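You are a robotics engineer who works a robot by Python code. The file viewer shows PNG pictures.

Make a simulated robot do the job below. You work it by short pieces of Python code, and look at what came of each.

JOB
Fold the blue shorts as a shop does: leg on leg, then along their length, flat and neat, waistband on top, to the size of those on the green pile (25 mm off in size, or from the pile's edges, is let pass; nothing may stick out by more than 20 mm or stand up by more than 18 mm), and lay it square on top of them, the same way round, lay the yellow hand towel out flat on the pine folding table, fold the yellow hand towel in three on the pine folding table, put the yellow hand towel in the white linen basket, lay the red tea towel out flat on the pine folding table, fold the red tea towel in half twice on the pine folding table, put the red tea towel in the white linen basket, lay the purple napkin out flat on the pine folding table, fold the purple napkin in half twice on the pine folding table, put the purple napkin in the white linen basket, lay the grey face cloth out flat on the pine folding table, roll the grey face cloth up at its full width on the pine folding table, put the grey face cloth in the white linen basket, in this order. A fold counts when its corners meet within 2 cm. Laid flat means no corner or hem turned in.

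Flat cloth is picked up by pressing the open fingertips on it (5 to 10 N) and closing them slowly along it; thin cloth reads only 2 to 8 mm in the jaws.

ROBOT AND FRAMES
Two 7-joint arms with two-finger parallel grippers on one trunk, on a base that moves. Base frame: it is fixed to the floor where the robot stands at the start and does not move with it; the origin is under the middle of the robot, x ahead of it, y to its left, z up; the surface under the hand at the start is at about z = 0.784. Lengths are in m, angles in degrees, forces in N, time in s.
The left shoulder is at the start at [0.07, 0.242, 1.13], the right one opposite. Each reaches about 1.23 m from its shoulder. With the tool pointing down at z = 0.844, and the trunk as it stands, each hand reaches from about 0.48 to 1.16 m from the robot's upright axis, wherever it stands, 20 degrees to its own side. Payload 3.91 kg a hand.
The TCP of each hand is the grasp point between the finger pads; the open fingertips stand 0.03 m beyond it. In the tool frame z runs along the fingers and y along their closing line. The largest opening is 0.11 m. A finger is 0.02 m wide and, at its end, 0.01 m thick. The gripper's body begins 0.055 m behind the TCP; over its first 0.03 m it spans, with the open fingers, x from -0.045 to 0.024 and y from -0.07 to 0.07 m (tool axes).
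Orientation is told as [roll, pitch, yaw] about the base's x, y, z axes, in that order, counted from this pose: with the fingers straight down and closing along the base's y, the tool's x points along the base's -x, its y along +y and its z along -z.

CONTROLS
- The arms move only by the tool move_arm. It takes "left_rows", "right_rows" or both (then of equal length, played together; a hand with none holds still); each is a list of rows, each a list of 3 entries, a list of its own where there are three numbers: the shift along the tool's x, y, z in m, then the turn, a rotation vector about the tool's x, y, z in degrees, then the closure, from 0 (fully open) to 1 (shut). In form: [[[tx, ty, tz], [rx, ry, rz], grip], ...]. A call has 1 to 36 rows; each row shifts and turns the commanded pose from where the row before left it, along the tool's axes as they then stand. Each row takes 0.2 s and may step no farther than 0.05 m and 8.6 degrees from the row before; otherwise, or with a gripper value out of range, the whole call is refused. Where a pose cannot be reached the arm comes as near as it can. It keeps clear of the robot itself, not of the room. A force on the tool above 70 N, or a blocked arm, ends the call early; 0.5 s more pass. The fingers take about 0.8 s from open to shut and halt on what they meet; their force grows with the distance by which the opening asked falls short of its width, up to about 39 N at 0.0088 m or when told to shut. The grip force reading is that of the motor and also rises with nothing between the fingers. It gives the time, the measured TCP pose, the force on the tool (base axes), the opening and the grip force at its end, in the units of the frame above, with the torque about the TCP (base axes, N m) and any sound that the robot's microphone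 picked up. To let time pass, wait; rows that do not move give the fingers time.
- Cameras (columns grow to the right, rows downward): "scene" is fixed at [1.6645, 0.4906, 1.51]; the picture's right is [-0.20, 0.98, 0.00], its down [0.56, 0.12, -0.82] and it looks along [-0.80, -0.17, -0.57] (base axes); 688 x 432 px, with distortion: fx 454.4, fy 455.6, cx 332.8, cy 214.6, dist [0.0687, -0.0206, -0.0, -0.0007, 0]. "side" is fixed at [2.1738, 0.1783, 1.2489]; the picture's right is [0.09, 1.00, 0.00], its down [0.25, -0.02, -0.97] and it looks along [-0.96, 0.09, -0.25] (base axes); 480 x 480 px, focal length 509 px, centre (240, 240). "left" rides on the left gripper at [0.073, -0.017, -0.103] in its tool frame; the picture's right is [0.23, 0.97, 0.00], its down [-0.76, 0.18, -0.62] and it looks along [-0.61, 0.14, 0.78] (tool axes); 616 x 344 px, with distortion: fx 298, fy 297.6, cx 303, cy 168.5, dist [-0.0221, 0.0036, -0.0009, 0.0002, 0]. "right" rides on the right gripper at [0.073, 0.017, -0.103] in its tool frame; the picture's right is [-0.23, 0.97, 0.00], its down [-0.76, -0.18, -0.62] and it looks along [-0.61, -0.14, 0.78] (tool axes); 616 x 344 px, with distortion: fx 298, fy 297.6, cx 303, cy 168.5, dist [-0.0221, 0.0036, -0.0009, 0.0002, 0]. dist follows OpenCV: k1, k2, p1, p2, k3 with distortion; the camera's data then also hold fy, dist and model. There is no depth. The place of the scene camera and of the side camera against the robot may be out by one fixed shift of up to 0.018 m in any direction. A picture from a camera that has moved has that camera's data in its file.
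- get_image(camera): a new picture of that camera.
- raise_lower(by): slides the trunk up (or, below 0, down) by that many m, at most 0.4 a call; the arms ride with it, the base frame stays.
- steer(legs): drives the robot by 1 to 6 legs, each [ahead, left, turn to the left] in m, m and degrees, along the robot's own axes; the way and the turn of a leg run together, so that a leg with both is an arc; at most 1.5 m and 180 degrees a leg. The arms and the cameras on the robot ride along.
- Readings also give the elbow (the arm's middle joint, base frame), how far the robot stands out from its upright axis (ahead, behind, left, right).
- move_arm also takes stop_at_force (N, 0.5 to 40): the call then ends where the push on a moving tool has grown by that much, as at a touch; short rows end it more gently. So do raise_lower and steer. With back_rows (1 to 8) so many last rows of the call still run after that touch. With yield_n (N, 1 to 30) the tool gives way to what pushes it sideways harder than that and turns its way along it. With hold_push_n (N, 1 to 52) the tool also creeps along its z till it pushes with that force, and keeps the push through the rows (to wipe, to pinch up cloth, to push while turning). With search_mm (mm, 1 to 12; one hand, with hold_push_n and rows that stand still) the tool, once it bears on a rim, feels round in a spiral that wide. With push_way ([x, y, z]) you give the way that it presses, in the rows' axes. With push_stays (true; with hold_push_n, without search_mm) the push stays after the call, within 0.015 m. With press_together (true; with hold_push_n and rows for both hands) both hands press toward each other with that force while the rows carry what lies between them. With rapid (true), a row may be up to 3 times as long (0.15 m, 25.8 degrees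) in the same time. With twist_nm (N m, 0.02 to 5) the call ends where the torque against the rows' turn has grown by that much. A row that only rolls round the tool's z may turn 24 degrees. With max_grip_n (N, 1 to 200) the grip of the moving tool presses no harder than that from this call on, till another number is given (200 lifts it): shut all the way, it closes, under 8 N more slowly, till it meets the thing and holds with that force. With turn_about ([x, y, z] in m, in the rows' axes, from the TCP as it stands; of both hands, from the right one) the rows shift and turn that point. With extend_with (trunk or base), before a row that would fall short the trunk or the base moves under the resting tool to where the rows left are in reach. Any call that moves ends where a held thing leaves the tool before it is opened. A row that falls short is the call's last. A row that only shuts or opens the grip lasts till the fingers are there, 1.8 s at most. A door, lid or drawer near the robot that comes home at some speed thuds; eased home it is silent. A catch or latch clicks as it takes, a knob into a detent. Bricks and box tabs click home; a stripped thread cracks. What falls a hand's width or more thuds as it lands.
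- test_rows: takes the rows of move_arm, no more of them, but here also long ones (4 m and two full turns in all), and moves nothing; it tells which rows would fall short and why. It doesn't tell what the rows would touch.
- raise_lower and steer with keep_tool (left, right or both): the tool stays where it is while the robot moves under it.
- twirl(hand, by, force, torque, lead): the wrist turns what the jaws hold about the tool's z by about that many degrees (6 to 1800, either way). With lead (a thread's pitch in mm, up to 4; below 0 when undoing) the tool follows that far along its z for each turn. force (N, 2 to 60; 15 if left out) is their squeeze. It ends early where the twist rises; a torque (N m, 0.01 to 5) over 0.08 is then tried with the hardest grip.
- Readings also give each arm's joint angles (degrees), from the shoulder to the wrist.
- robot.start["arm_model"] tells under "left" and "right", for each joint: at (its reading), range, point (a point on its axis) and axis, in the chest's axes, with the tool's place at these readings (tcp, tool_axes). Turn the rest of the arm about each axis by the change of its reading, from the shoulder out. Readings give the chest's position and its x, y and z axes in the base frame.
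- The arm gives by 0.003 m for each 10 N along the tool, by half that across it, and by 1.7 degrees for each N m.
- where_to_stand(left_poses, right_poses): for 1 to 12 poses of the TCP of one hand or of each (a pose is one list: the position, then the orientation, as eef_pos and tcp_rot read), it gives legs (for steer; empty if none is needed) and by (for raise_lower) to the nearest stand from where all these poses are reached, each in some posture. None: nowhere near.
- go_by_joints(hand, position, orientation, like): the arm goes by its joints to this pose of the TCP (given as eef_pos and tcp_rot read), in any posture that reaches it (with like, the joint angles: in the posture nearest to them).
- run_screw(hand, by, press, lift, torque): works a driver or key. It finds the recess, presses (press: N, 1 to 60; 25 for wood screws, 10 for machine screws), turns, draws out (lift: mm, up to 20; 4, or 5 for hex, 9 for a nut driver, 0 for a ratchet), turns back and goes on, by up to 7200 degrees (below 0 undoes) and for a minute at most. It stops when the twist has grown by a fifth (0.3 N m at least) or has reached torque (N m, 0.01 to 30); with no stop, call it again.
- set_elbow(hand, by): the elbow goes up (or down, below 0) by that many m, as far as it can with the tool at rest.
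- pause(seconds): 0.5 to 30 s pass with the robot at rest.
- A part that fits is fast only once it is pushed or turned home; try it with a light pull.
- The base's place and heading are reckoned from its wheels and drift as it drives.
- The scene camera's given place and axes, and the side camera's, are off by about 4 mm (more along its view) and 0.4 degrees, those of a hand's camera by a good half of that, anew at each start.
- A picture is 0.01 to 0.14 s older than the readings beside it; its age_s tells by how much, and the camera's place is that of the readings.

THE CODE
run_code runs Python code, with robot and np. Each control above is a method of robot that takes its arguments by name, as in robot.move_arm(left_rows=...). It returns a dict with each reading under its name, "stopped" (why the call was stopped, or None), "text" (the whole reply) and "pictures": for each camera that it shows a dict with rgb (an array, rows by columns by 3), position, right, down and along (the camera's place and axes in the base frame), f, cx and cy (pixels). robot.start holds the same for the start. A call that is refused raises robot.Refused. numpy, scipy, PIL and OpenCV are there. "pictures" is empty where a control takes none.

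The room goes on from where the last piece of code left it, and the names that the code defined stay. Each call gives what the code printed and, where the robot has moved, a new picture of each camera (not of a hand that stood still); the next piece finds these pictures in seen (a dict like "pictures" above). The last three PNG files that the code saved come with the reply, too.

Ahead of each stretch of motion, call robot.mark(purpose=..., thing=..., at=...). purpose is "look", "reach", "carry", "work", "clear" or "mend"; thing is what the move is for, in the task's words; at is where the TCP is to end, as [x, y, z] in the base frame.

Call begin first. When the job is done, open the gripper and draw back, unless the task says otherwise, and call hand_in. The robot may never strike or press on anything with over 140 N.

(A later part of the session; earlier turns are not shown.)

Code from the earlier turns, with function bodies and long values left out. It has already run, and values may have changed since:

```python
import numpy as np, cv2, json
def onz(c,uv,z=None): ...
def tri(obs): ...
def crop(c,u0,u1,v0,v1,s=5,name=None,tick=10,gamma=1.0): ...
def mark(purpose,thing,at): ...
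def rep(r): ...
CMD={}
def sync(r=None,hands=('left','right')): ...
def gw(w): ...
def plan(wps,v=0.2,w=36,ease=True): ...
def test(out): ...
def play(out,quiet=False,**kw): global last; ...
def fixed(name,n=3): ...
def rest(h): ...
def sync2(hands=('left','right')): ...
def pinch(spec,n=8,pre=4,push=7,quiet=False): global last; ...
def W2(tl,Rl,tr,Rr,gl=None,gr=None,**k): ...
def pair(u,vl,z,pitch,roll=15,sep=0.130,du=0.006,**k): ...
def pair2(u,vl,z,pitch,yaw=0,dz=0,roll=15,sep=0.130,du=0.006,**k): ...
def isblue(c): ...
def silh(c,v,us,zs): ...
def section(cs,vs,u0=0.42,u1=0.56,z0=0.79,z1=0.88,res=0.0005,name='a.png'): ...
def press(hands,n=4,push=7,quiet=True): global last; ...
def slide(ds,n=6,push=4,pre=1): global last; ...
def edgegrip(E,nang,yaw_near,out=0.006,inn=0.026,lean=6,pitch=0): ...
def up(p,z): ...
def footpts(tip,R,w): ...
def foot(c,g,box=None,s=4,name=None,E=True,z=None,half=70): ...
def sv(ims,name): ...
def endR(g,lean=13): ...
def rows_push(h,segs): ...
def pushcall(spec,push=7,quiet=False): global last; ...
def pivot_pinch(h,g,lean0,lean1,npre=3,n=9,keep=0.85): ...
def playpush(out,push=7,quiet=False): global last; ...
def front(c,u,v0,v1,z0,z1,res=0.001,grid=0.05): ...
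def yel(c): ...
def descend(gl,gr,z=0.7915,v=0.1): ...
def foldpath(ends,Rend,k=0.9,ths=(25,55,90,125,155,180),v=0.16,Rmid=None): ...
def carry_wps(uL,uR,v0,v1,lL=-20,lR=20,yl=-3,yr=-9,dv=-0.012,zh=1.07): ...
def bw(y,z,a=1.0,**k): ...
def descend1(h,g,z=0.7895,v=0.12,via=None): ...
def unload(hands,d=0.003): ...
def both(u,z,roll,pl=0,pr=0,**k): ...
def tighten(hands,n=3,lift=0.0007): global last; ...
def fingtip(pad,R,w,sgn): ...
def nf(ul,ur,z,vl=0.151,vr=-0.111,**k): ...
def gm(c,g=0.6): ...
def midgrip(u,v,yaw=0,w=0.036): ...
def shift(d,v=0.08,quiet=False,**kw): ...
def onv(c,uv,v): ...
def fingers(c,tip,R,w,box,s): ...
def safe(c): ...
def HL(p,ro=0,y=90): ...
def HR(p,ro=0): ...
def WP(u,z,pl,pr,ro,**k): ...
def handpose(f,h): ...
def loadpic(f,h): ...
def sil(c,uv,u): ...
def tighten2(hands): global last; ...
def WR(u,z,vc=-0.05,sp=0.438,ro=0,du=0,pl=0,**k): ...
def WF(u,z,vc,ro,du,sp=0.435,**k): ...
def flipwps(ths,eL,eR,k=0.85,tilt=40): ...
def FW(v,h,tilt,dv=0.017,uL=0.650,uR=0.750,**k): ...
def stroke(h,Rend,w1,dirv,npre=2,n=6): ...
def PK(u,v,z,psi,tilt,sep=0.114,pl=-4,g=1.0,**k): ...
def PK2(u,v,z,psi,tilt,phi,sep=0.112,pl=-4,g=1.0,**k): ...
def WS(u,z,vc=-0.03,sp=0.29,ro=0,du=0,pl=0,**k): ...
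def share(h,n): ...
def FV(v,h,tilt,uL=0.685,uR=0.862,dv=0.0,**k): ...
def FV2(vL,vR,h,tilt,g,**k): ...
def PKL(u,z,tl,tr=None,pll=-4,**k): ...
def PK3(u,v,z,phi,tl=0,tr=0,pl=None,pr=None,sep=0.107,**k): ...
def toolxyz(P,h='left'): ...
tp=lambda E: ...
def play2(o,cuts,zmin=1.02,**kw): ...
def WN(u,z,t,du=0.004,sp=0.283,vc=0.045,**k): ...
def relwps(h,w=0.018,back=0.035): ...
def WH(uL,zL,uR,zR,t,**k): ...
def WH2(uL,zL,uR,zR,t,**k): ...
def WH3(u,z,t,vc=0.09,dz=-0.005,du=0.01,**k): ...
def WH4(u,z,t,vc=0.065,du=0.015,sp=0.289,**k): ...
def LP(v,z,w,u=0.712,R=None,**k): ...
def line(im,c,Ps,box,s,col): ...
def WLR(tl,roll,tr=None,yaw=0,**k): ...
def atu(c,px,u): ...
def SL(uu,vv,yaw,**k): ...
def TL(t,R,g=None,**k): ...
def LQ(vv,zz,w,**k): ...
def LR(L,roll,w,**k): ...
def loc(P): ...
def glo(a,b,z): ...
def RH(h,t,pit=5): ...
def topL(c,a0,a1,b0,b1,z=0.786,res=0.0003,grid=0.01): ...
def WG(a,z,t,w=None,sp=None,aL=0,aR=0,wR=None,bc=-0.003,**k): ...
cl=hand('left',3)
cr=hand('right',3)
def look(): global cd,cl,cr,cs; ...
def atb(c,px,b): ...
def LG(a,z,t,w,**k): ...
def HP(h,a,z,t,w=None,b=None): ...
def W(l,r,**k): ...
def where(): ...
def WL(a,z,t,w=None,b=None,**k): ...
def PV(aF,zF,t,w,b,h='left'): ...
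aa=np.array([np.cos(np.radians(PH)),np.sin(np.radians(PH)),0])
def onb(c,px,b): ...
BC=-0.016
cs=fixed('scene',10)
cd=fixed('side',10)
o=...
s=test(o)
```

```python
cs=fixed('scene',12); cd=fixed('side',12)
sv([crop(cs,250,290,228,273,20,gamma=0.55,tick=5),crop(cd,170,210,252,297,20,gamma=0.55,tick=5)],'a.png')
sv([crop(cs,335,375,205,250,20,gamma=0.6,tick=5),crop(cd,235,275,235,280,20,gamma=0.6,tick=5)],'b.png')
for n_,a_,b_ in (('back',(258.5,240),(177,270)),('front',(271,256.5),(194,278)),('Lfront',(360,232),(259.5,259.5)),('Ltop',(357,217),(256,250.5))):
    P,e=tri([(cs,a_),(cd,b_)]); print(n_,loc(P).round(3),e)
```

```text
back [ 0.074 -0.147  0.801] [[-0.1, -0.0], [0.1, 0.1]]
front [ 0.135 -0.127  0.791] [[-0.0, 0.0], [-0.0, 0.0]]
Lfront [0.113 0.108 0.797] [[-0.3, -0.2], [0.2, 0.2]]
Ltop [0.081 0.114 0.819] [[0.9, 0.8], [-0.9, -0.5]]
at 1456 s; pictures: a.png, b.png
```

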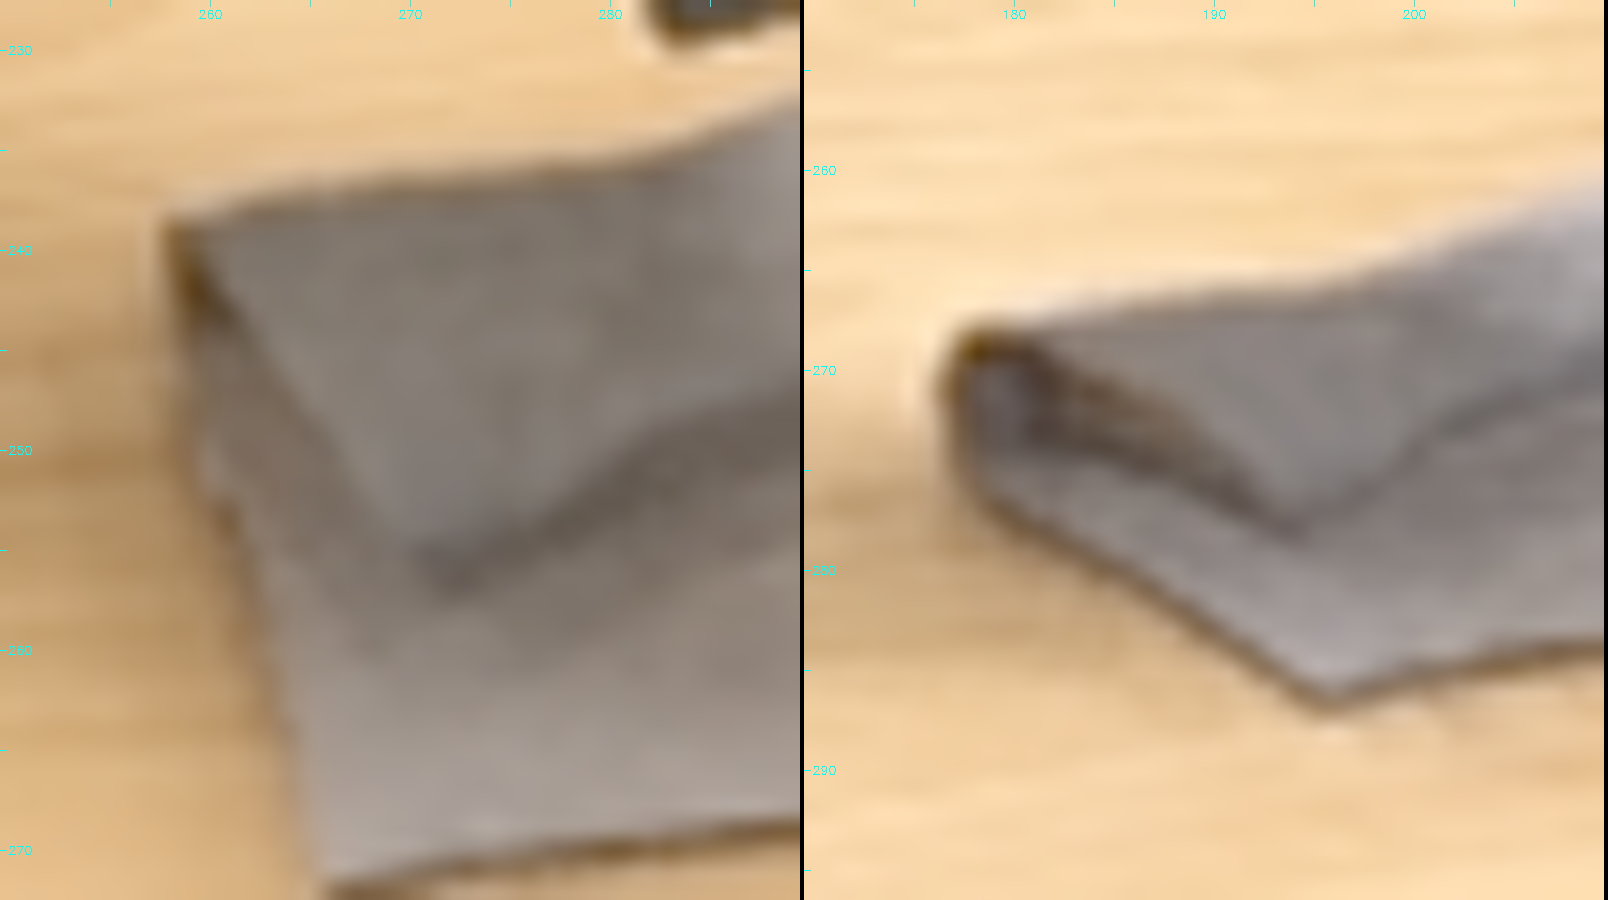

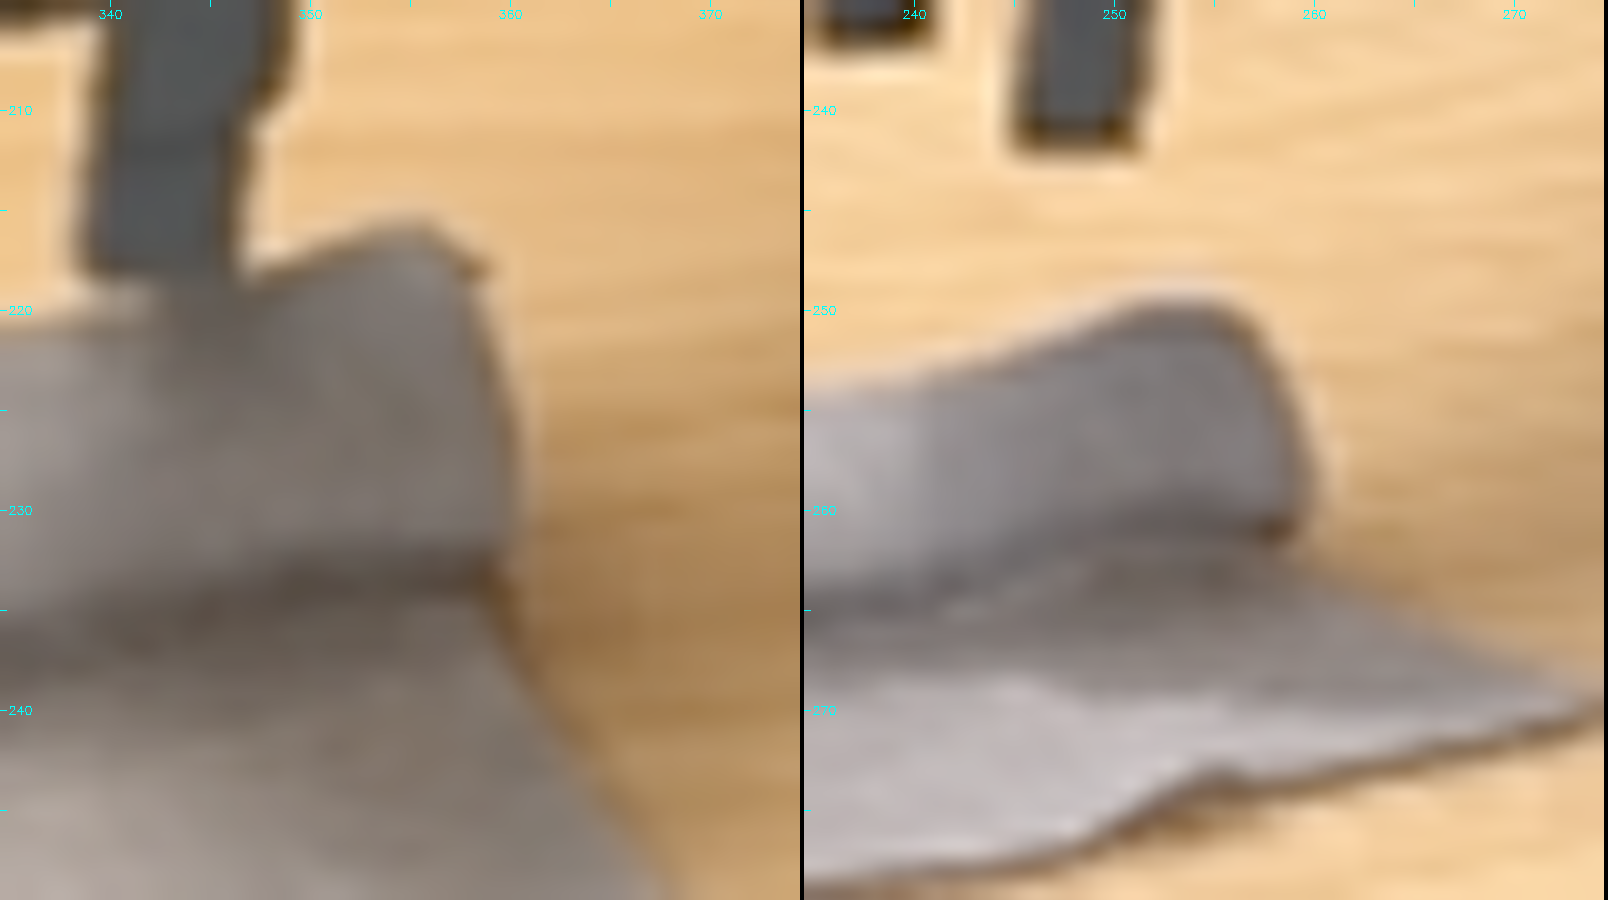

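```python
BC=-0.019; SP=0.144
mark('reach','grey face cloth',glo(0.082,BC,0.792))
o=plan([W((0.076,0.84,11,0.041),(0.087,0.84,11,0.041)),W((0.0745,0.818,14,0.041),(0.0875,0.818,14,0.041),v=0.06),W((0.0745,0.799,14,0.041),(0.0875,0.799,14,0.041),v=0.04)],v=0.1,w=30)
s=test(o); print(s[:200])
if s.startswith('every'):
    play(o,quiet=True); where()
    press(['left','right'],n=4,push=8)
print([round(share(h,aa),4) for h in ('left','right')])
where(); look()
```

```text
every row is in reach
  ! off left [ 0.0041  0.0019 -0.0035] 0.3
  ! off right [-0.0039 -0.0002 -0.0036] 0.5
left is [0.0752 0.0543 0.8009] cmd [0.0735 0.052  0.8035]
right is [ 0.0865 -0.0923  0.7985] cmd [ 0.0885 -0.092   0.803 ]
[('left', array([0.7867, 0.0144, 0.7913]), array([-1.4,  0.6,  3.3])), ('right', array([ 0.814 , -0.1291,  0.7919]), array([-1.2, -1.6,  5.8]))]
[np.float64(-0.0075), np.float64(-0.016)]
left is [0.0762 0.0535 0.7909] cmd [0.0784 0.0532 0.7913]
right is [ 0.0879 -0.0912  0.7913] cmd [ 0.0881 -0.0925  0.7919]
at 1459 s; pictures: scene, right, left, side, a.png, b.png
```

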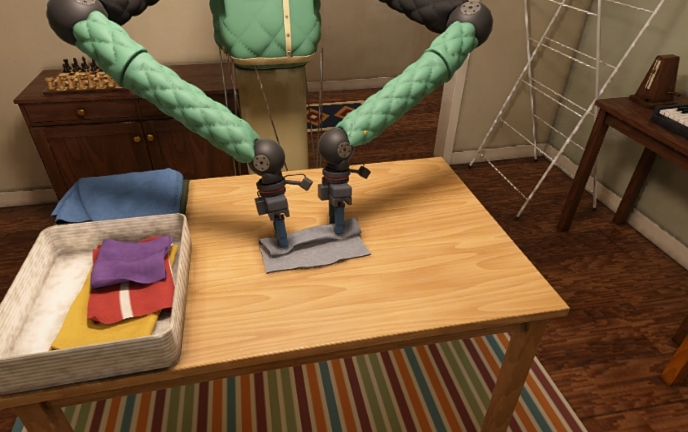

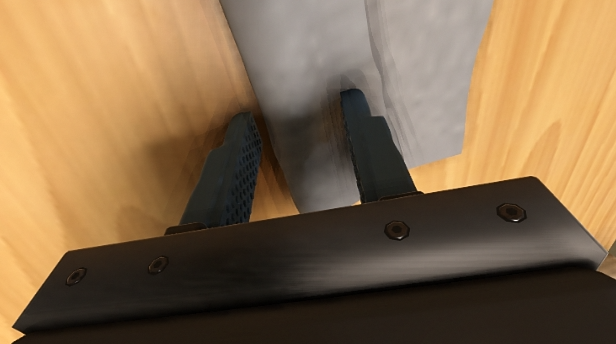

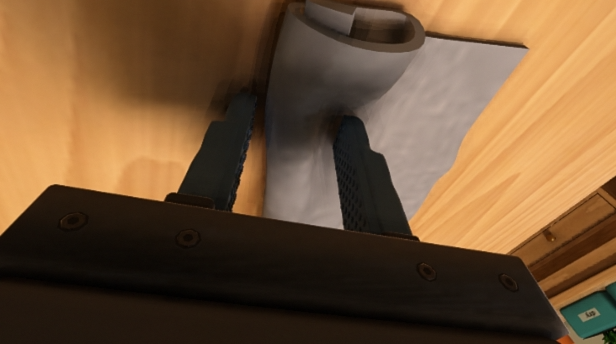

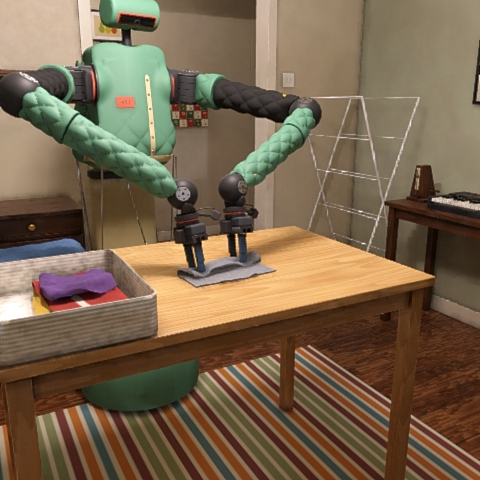

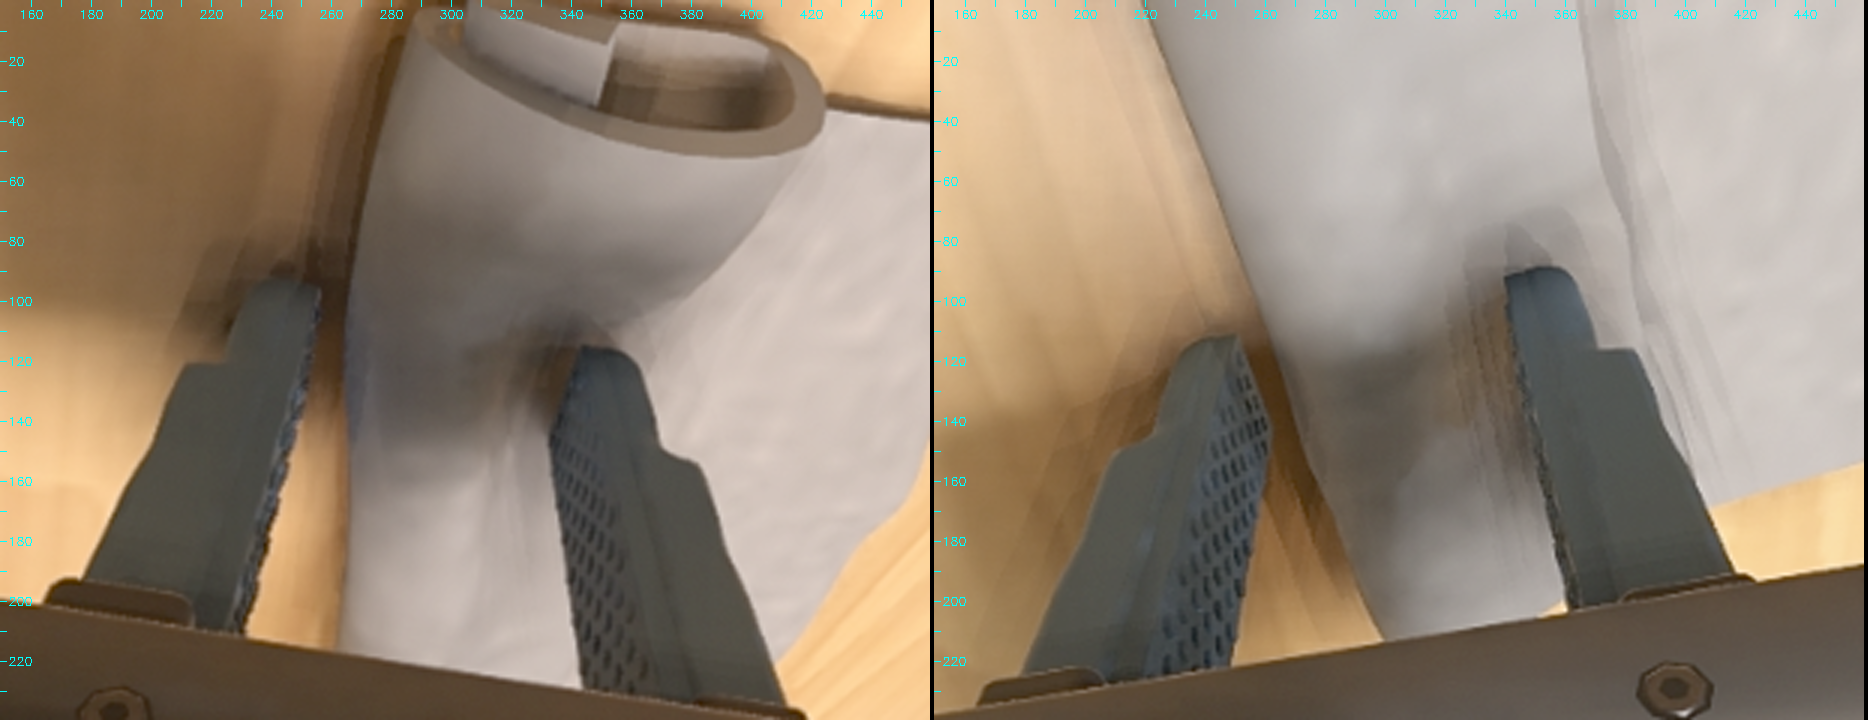

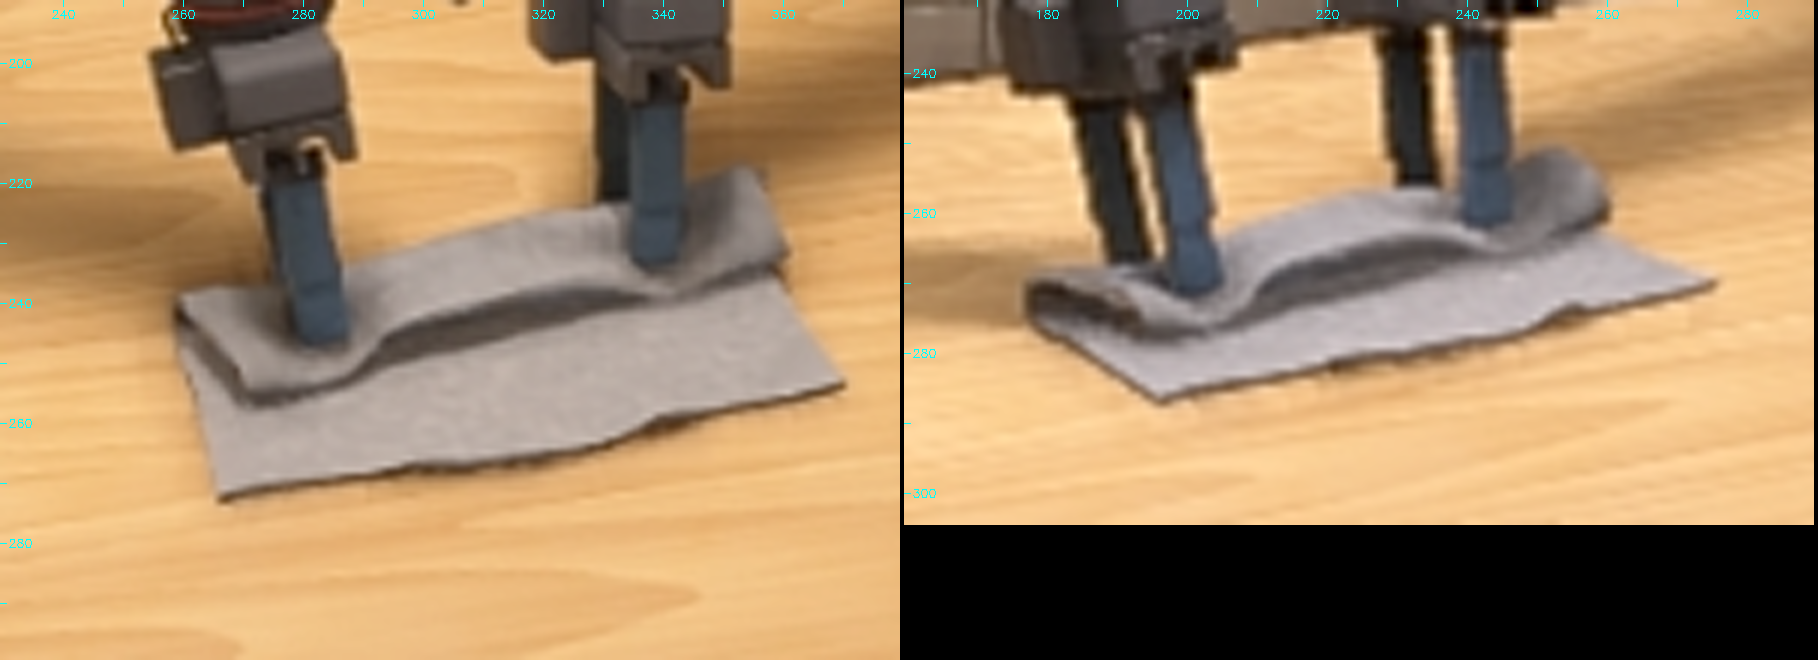

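```python
mark('work','grey face cloth',glo(0.082,BC,0.792))
g0=gw(0.041)
gs=[g0]+list(np.linspace(g0,1,5)[1:])+[1,1]
r=robot.move_arm(**{h+'_rows':[[[0,0,0],[0,0,0],float(g)] for g in gs] for h in ('left','right')},hold_push_n=8); last=r
for h in ('left','right'): CMD[h][2]=1.0
sync(r,['left','right']); rep(r); where(); look()
for px in ((266,272.5),(370,253.5)): print(px,loc(onz(cs,px,0.787)).round(3))
```

```text
t 1461.0 stopped: stopped in row 3 (left hand): the held thing left the tool; the commanded pose is now the measured one
L [0.7811 0.0151 0.8204] ypr [-83.8  -3.9  14.3] F [-0.1 -0.1  3.3] w 0.0197 g 2.8 q [79, 32, -109, 94, 64, -59, -11] elb [0.52 0.42 1.21]
R [ 0.8083 -0.1294  0.8236] ypr [-82.5   3.6  14.5] F [-0.8 -0.   5.8] w 0.0213 g 6.0 q [87, 25, -120, 89, -107, 49, -23] elb [ 0.55 -0.52  1.26]
chest [-0.022 -0.078  1.312]
  > left joints allow a turn about the tool's z of: [170.0, -240.0]
  > right joints allow a turn about the tool's z of: [240.0, -150.0]
  > stops so far: 2
  > stopped in row 3 (left hand): the held thing left the tool; the commanded pose is now the measured one
left is [0.0791 0.0512 0.7927] cmd [0.0803 0.0525 0.7914]
right is [ 0.0909 -0.0912  0.7933] cmd [ 0.0899 -0.0903  0.7946]
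(266, 272.5) [ 0.183 -0.149  0.787]
(370, 253.5) [0.191 0.107 0.787]
at 1461 s; pictures: scene, right, left, side, a.png, b.png
```

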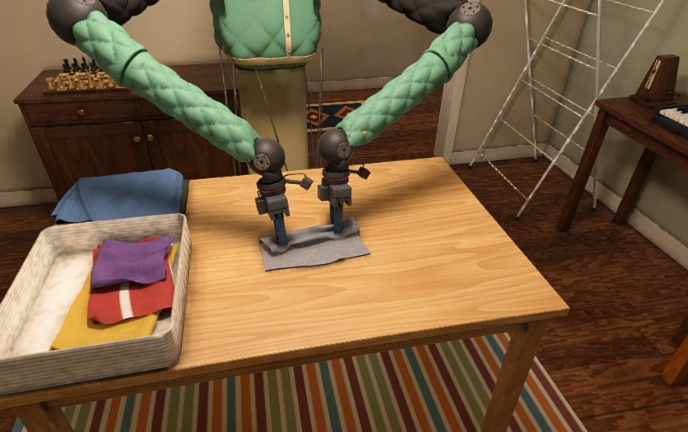

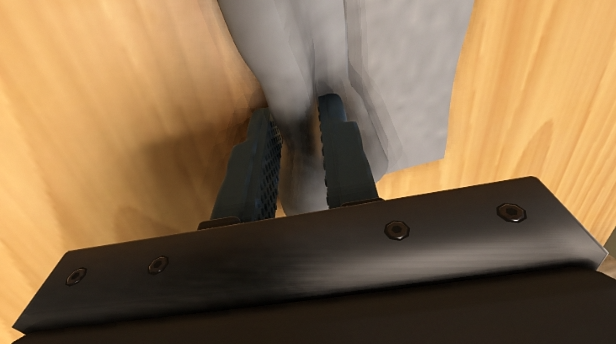

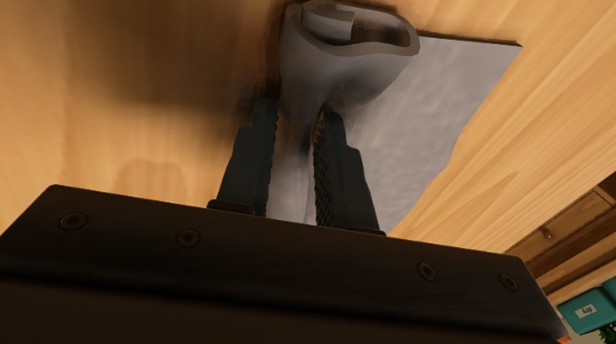

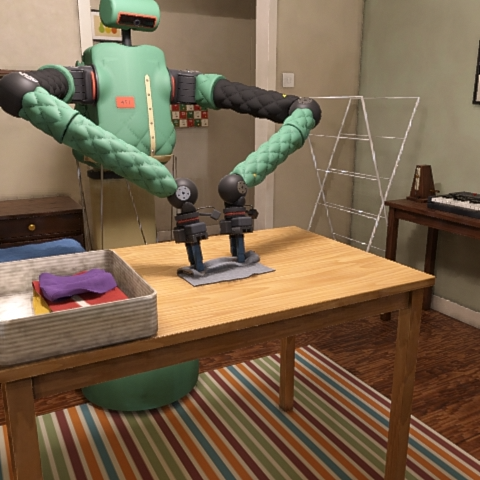

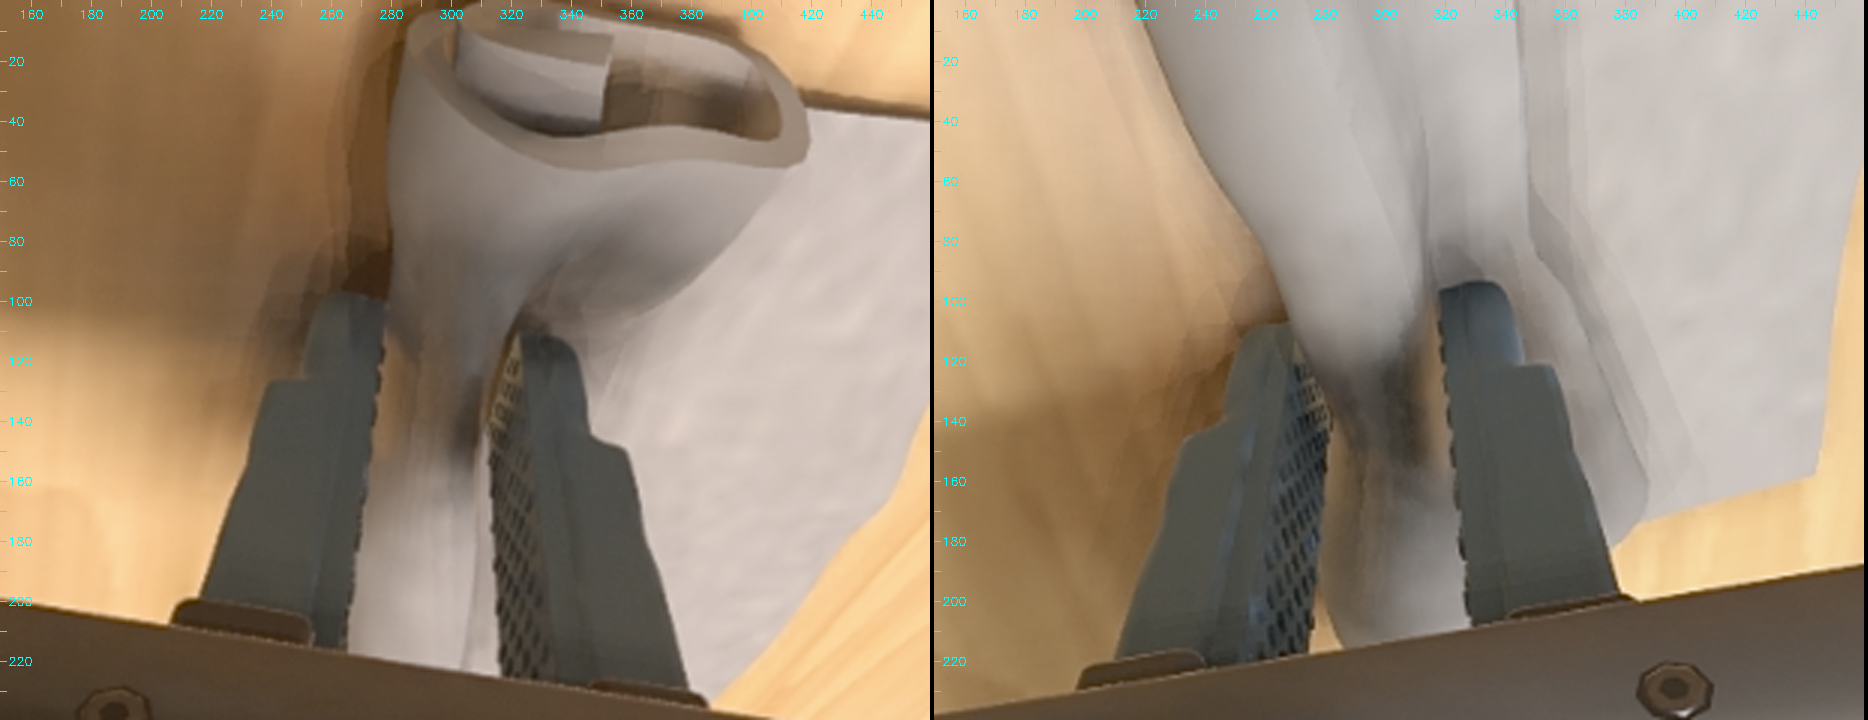

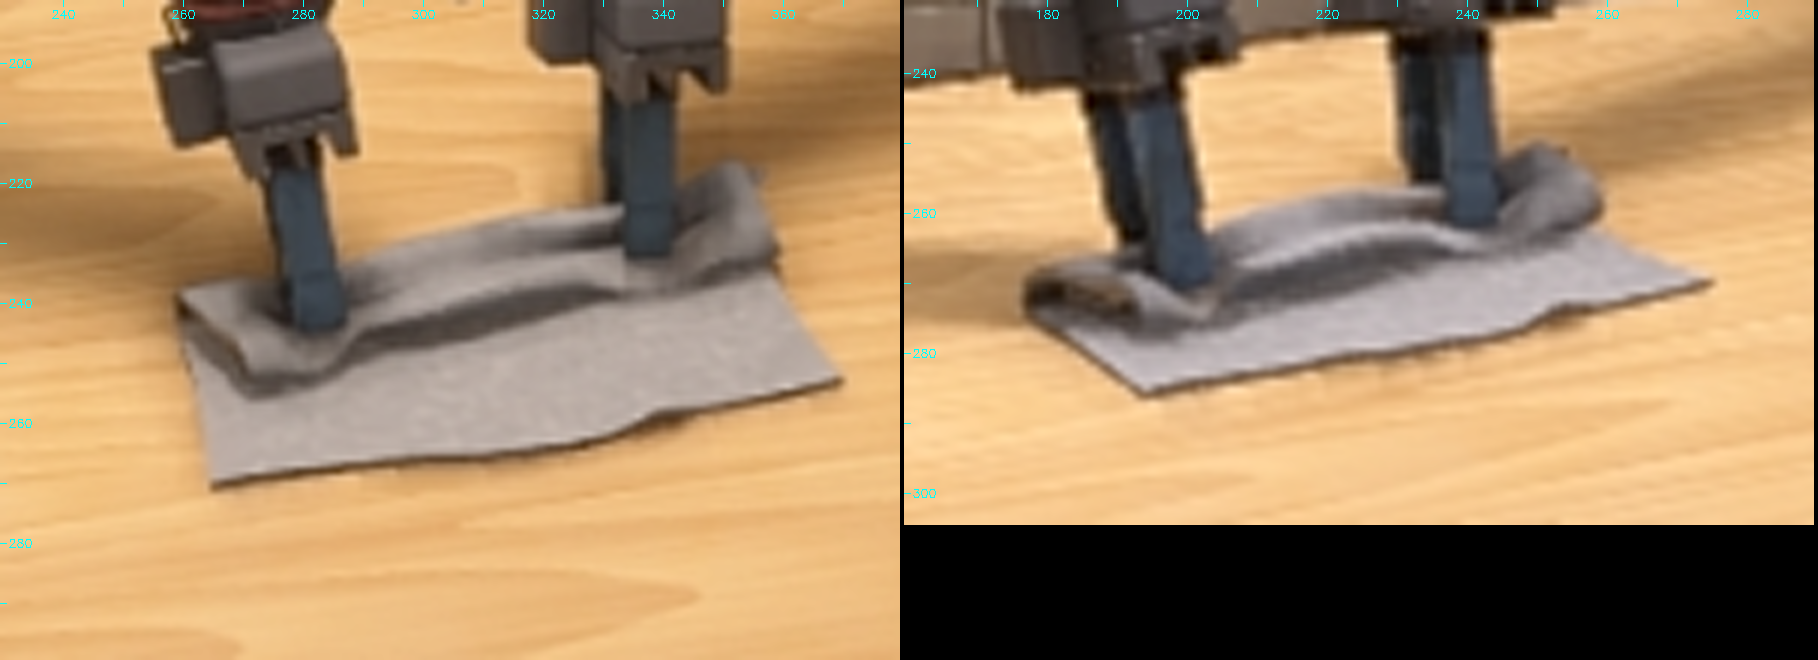

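```python
gs=[gw(0.011),1,1,1]
r=robot.move_arm(**{h+'_rows':[[[0,0,0],[0,0,0],float(g)] for g in gs] for h in ('left','right')},hold_push_n=7); last=r
sync(r,['left','right']); rep(r)
for h in ('left','right'): CMD[h][2]=1.0
where(); look()
```

```text
t 1462.7 stopped: None
L [0.7818 0.0139 0.8197] ypr [-83.8  -4.   14.6] F [-0.7 -0.9  8.8] w 0.0109 g 36.6 q [79, 32, -109, 94, 63, -59, -10] elb [0.52 0.42 1.21]
R [ 0.808  -0.1298  0.827 ] ypr [-82.5   3.8  14.7] F [0.5 0.9 7.8] w 0.0097 g 39.1 q [87, 25, -120, 89, -107, 49, -23] elb [ 0.55 -0.52  1.26]
chest [-0.022 -0.078  1.314]
  > left joints allow a turn about the tool's z of: [170.0, -240.0]
  > right joints allow a turn about the tool's z of: [240.0, -150.0]
  > stops so far: 2
left is [0.0789 0.051  0.7925] cmd [0.081  0.0512 0.7907]
right is [ 0.0919 -0.0906  0.7968] cmd [ 0.0896 -0.0905  0.798 ]
at 1463 s; pictures: scene, right, left, side, a.png, b.png
```

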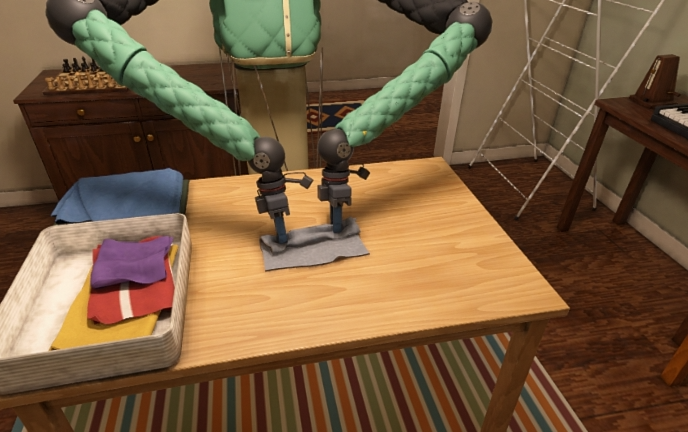

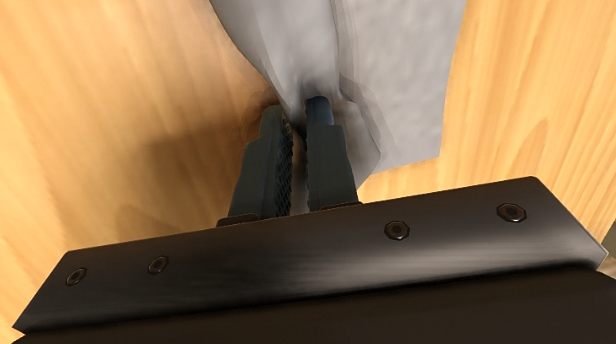

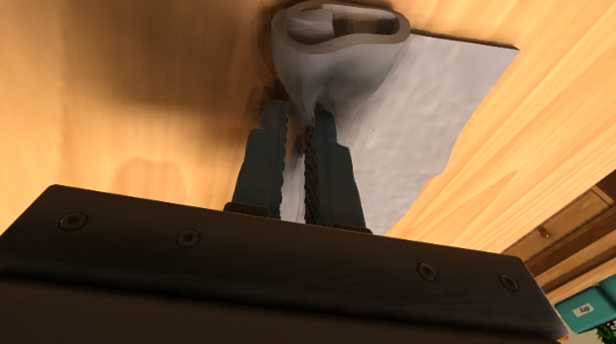

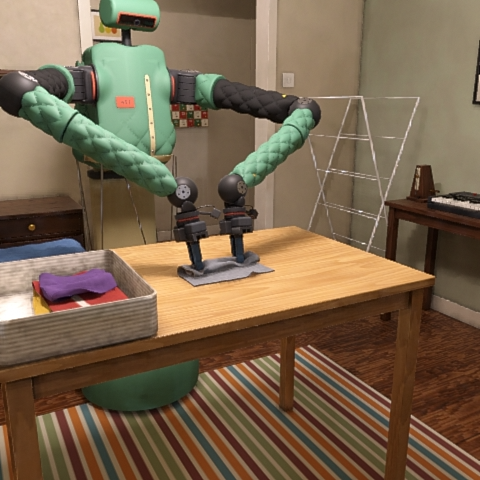

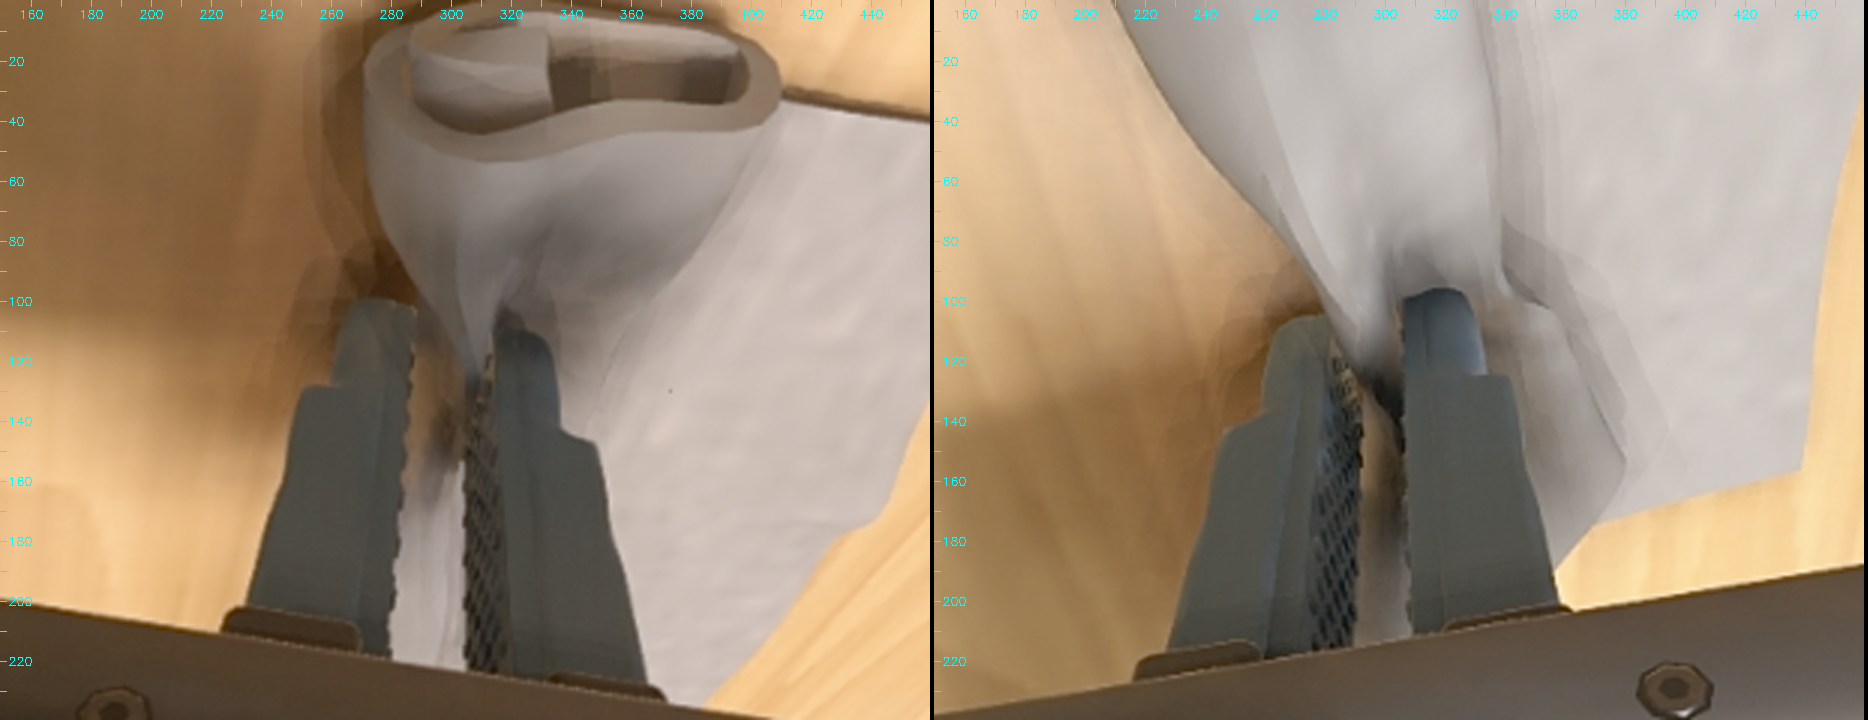

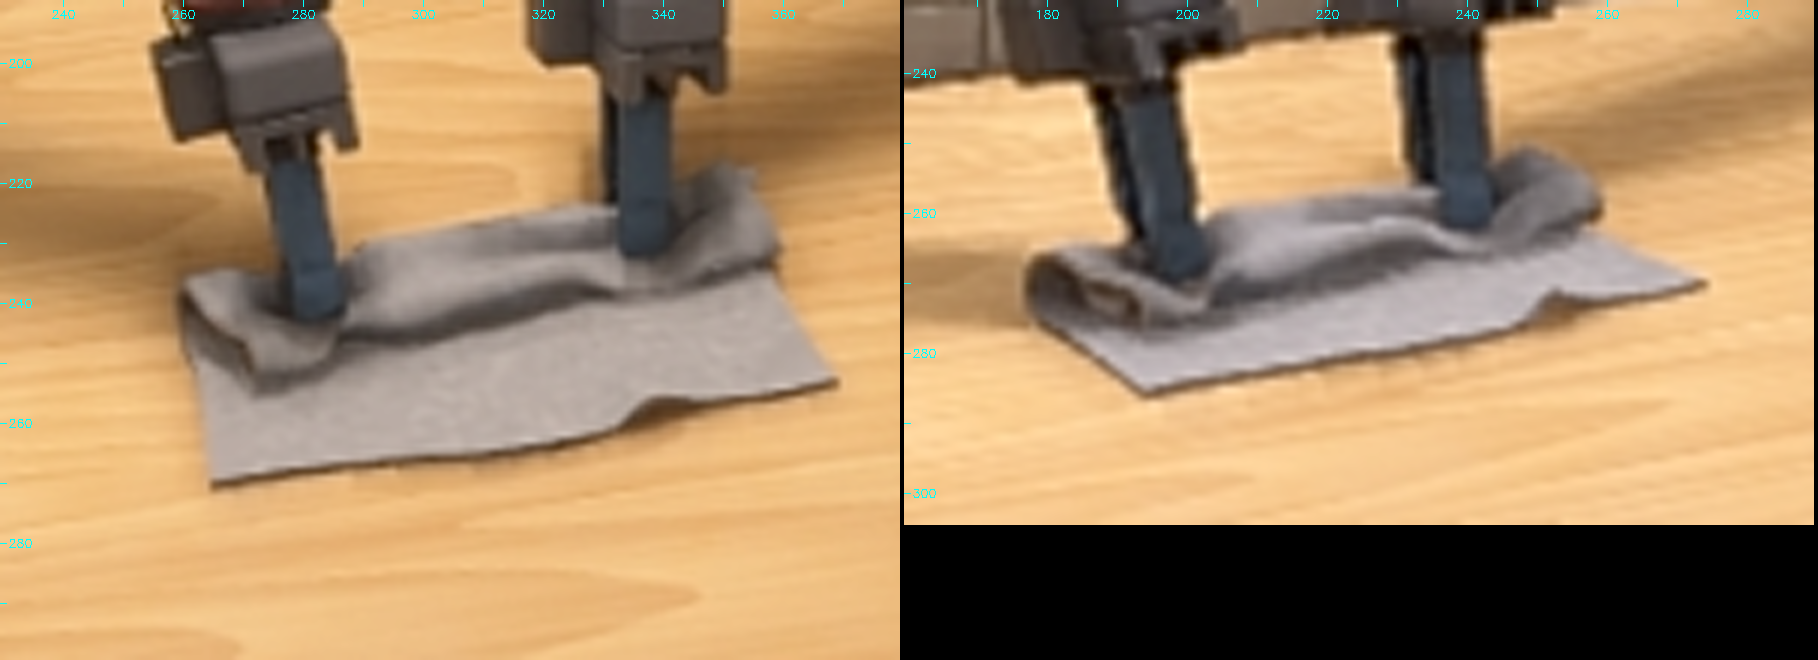

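```python
sync2()
mark('work','grey face cloth',glo(0.04,BC,0.828))
o=plan([W((0.074,0.806,12),(0.086,0.809,12)),W((0.048,0.816,5),(0.057,0.817,5)),W((0.028,0.824,-3),(0.035,0.824,-3)),W((0.040,0.829,-14),(0.047,0.829,-14))],v=0.05,w=20)
s=test(o); print(s[:200])
if s.startswith('every'): play(o)
where(); look()
```

```text
every row is in reach
t 1465.1 stopped: None
L [0.7562 0.0129 0.8582] ypr [-82.3  -4.  -14.5] F [ 0.6 -1.7 -0.7] w 0.0098 g 32.8 q [79, 31, -103, 86, 96, -74, -29] elb [0.53 0.41 1.21]
R [ 0.7803 -0.1359  0.8573] ypr [-83.7   3.6 -14.5] F [0.6 1.5 0.4] w 0.0088 g 36.4 q [86, 23, -115, 80, -75, 70, -44] elb [ 0.56 -0.5   1.26]
chest [-0.019 -0.077  1.314]
  > left joints allow a turn about the tool's z of: [140.0, -200.0]
  > right joints allow a turn about the tool's z of: [230.0, -130.0]
  > stops so far: 2
  ! off left [ 0.0016  0.0016 -0.0043] 0.6
  ! off right [-0.0013 -0.0013 -0.0047] 0.6
left is [0.0401 0.053  0.8292] cmd [0.039  0.052  0.8335]
right is [ 0.0459 -0.0936  0.8285] cmd [ 0.048 -0.092  0.833]
at 1465 s; pictures: scene, right, left, side, a.png, b.png
```

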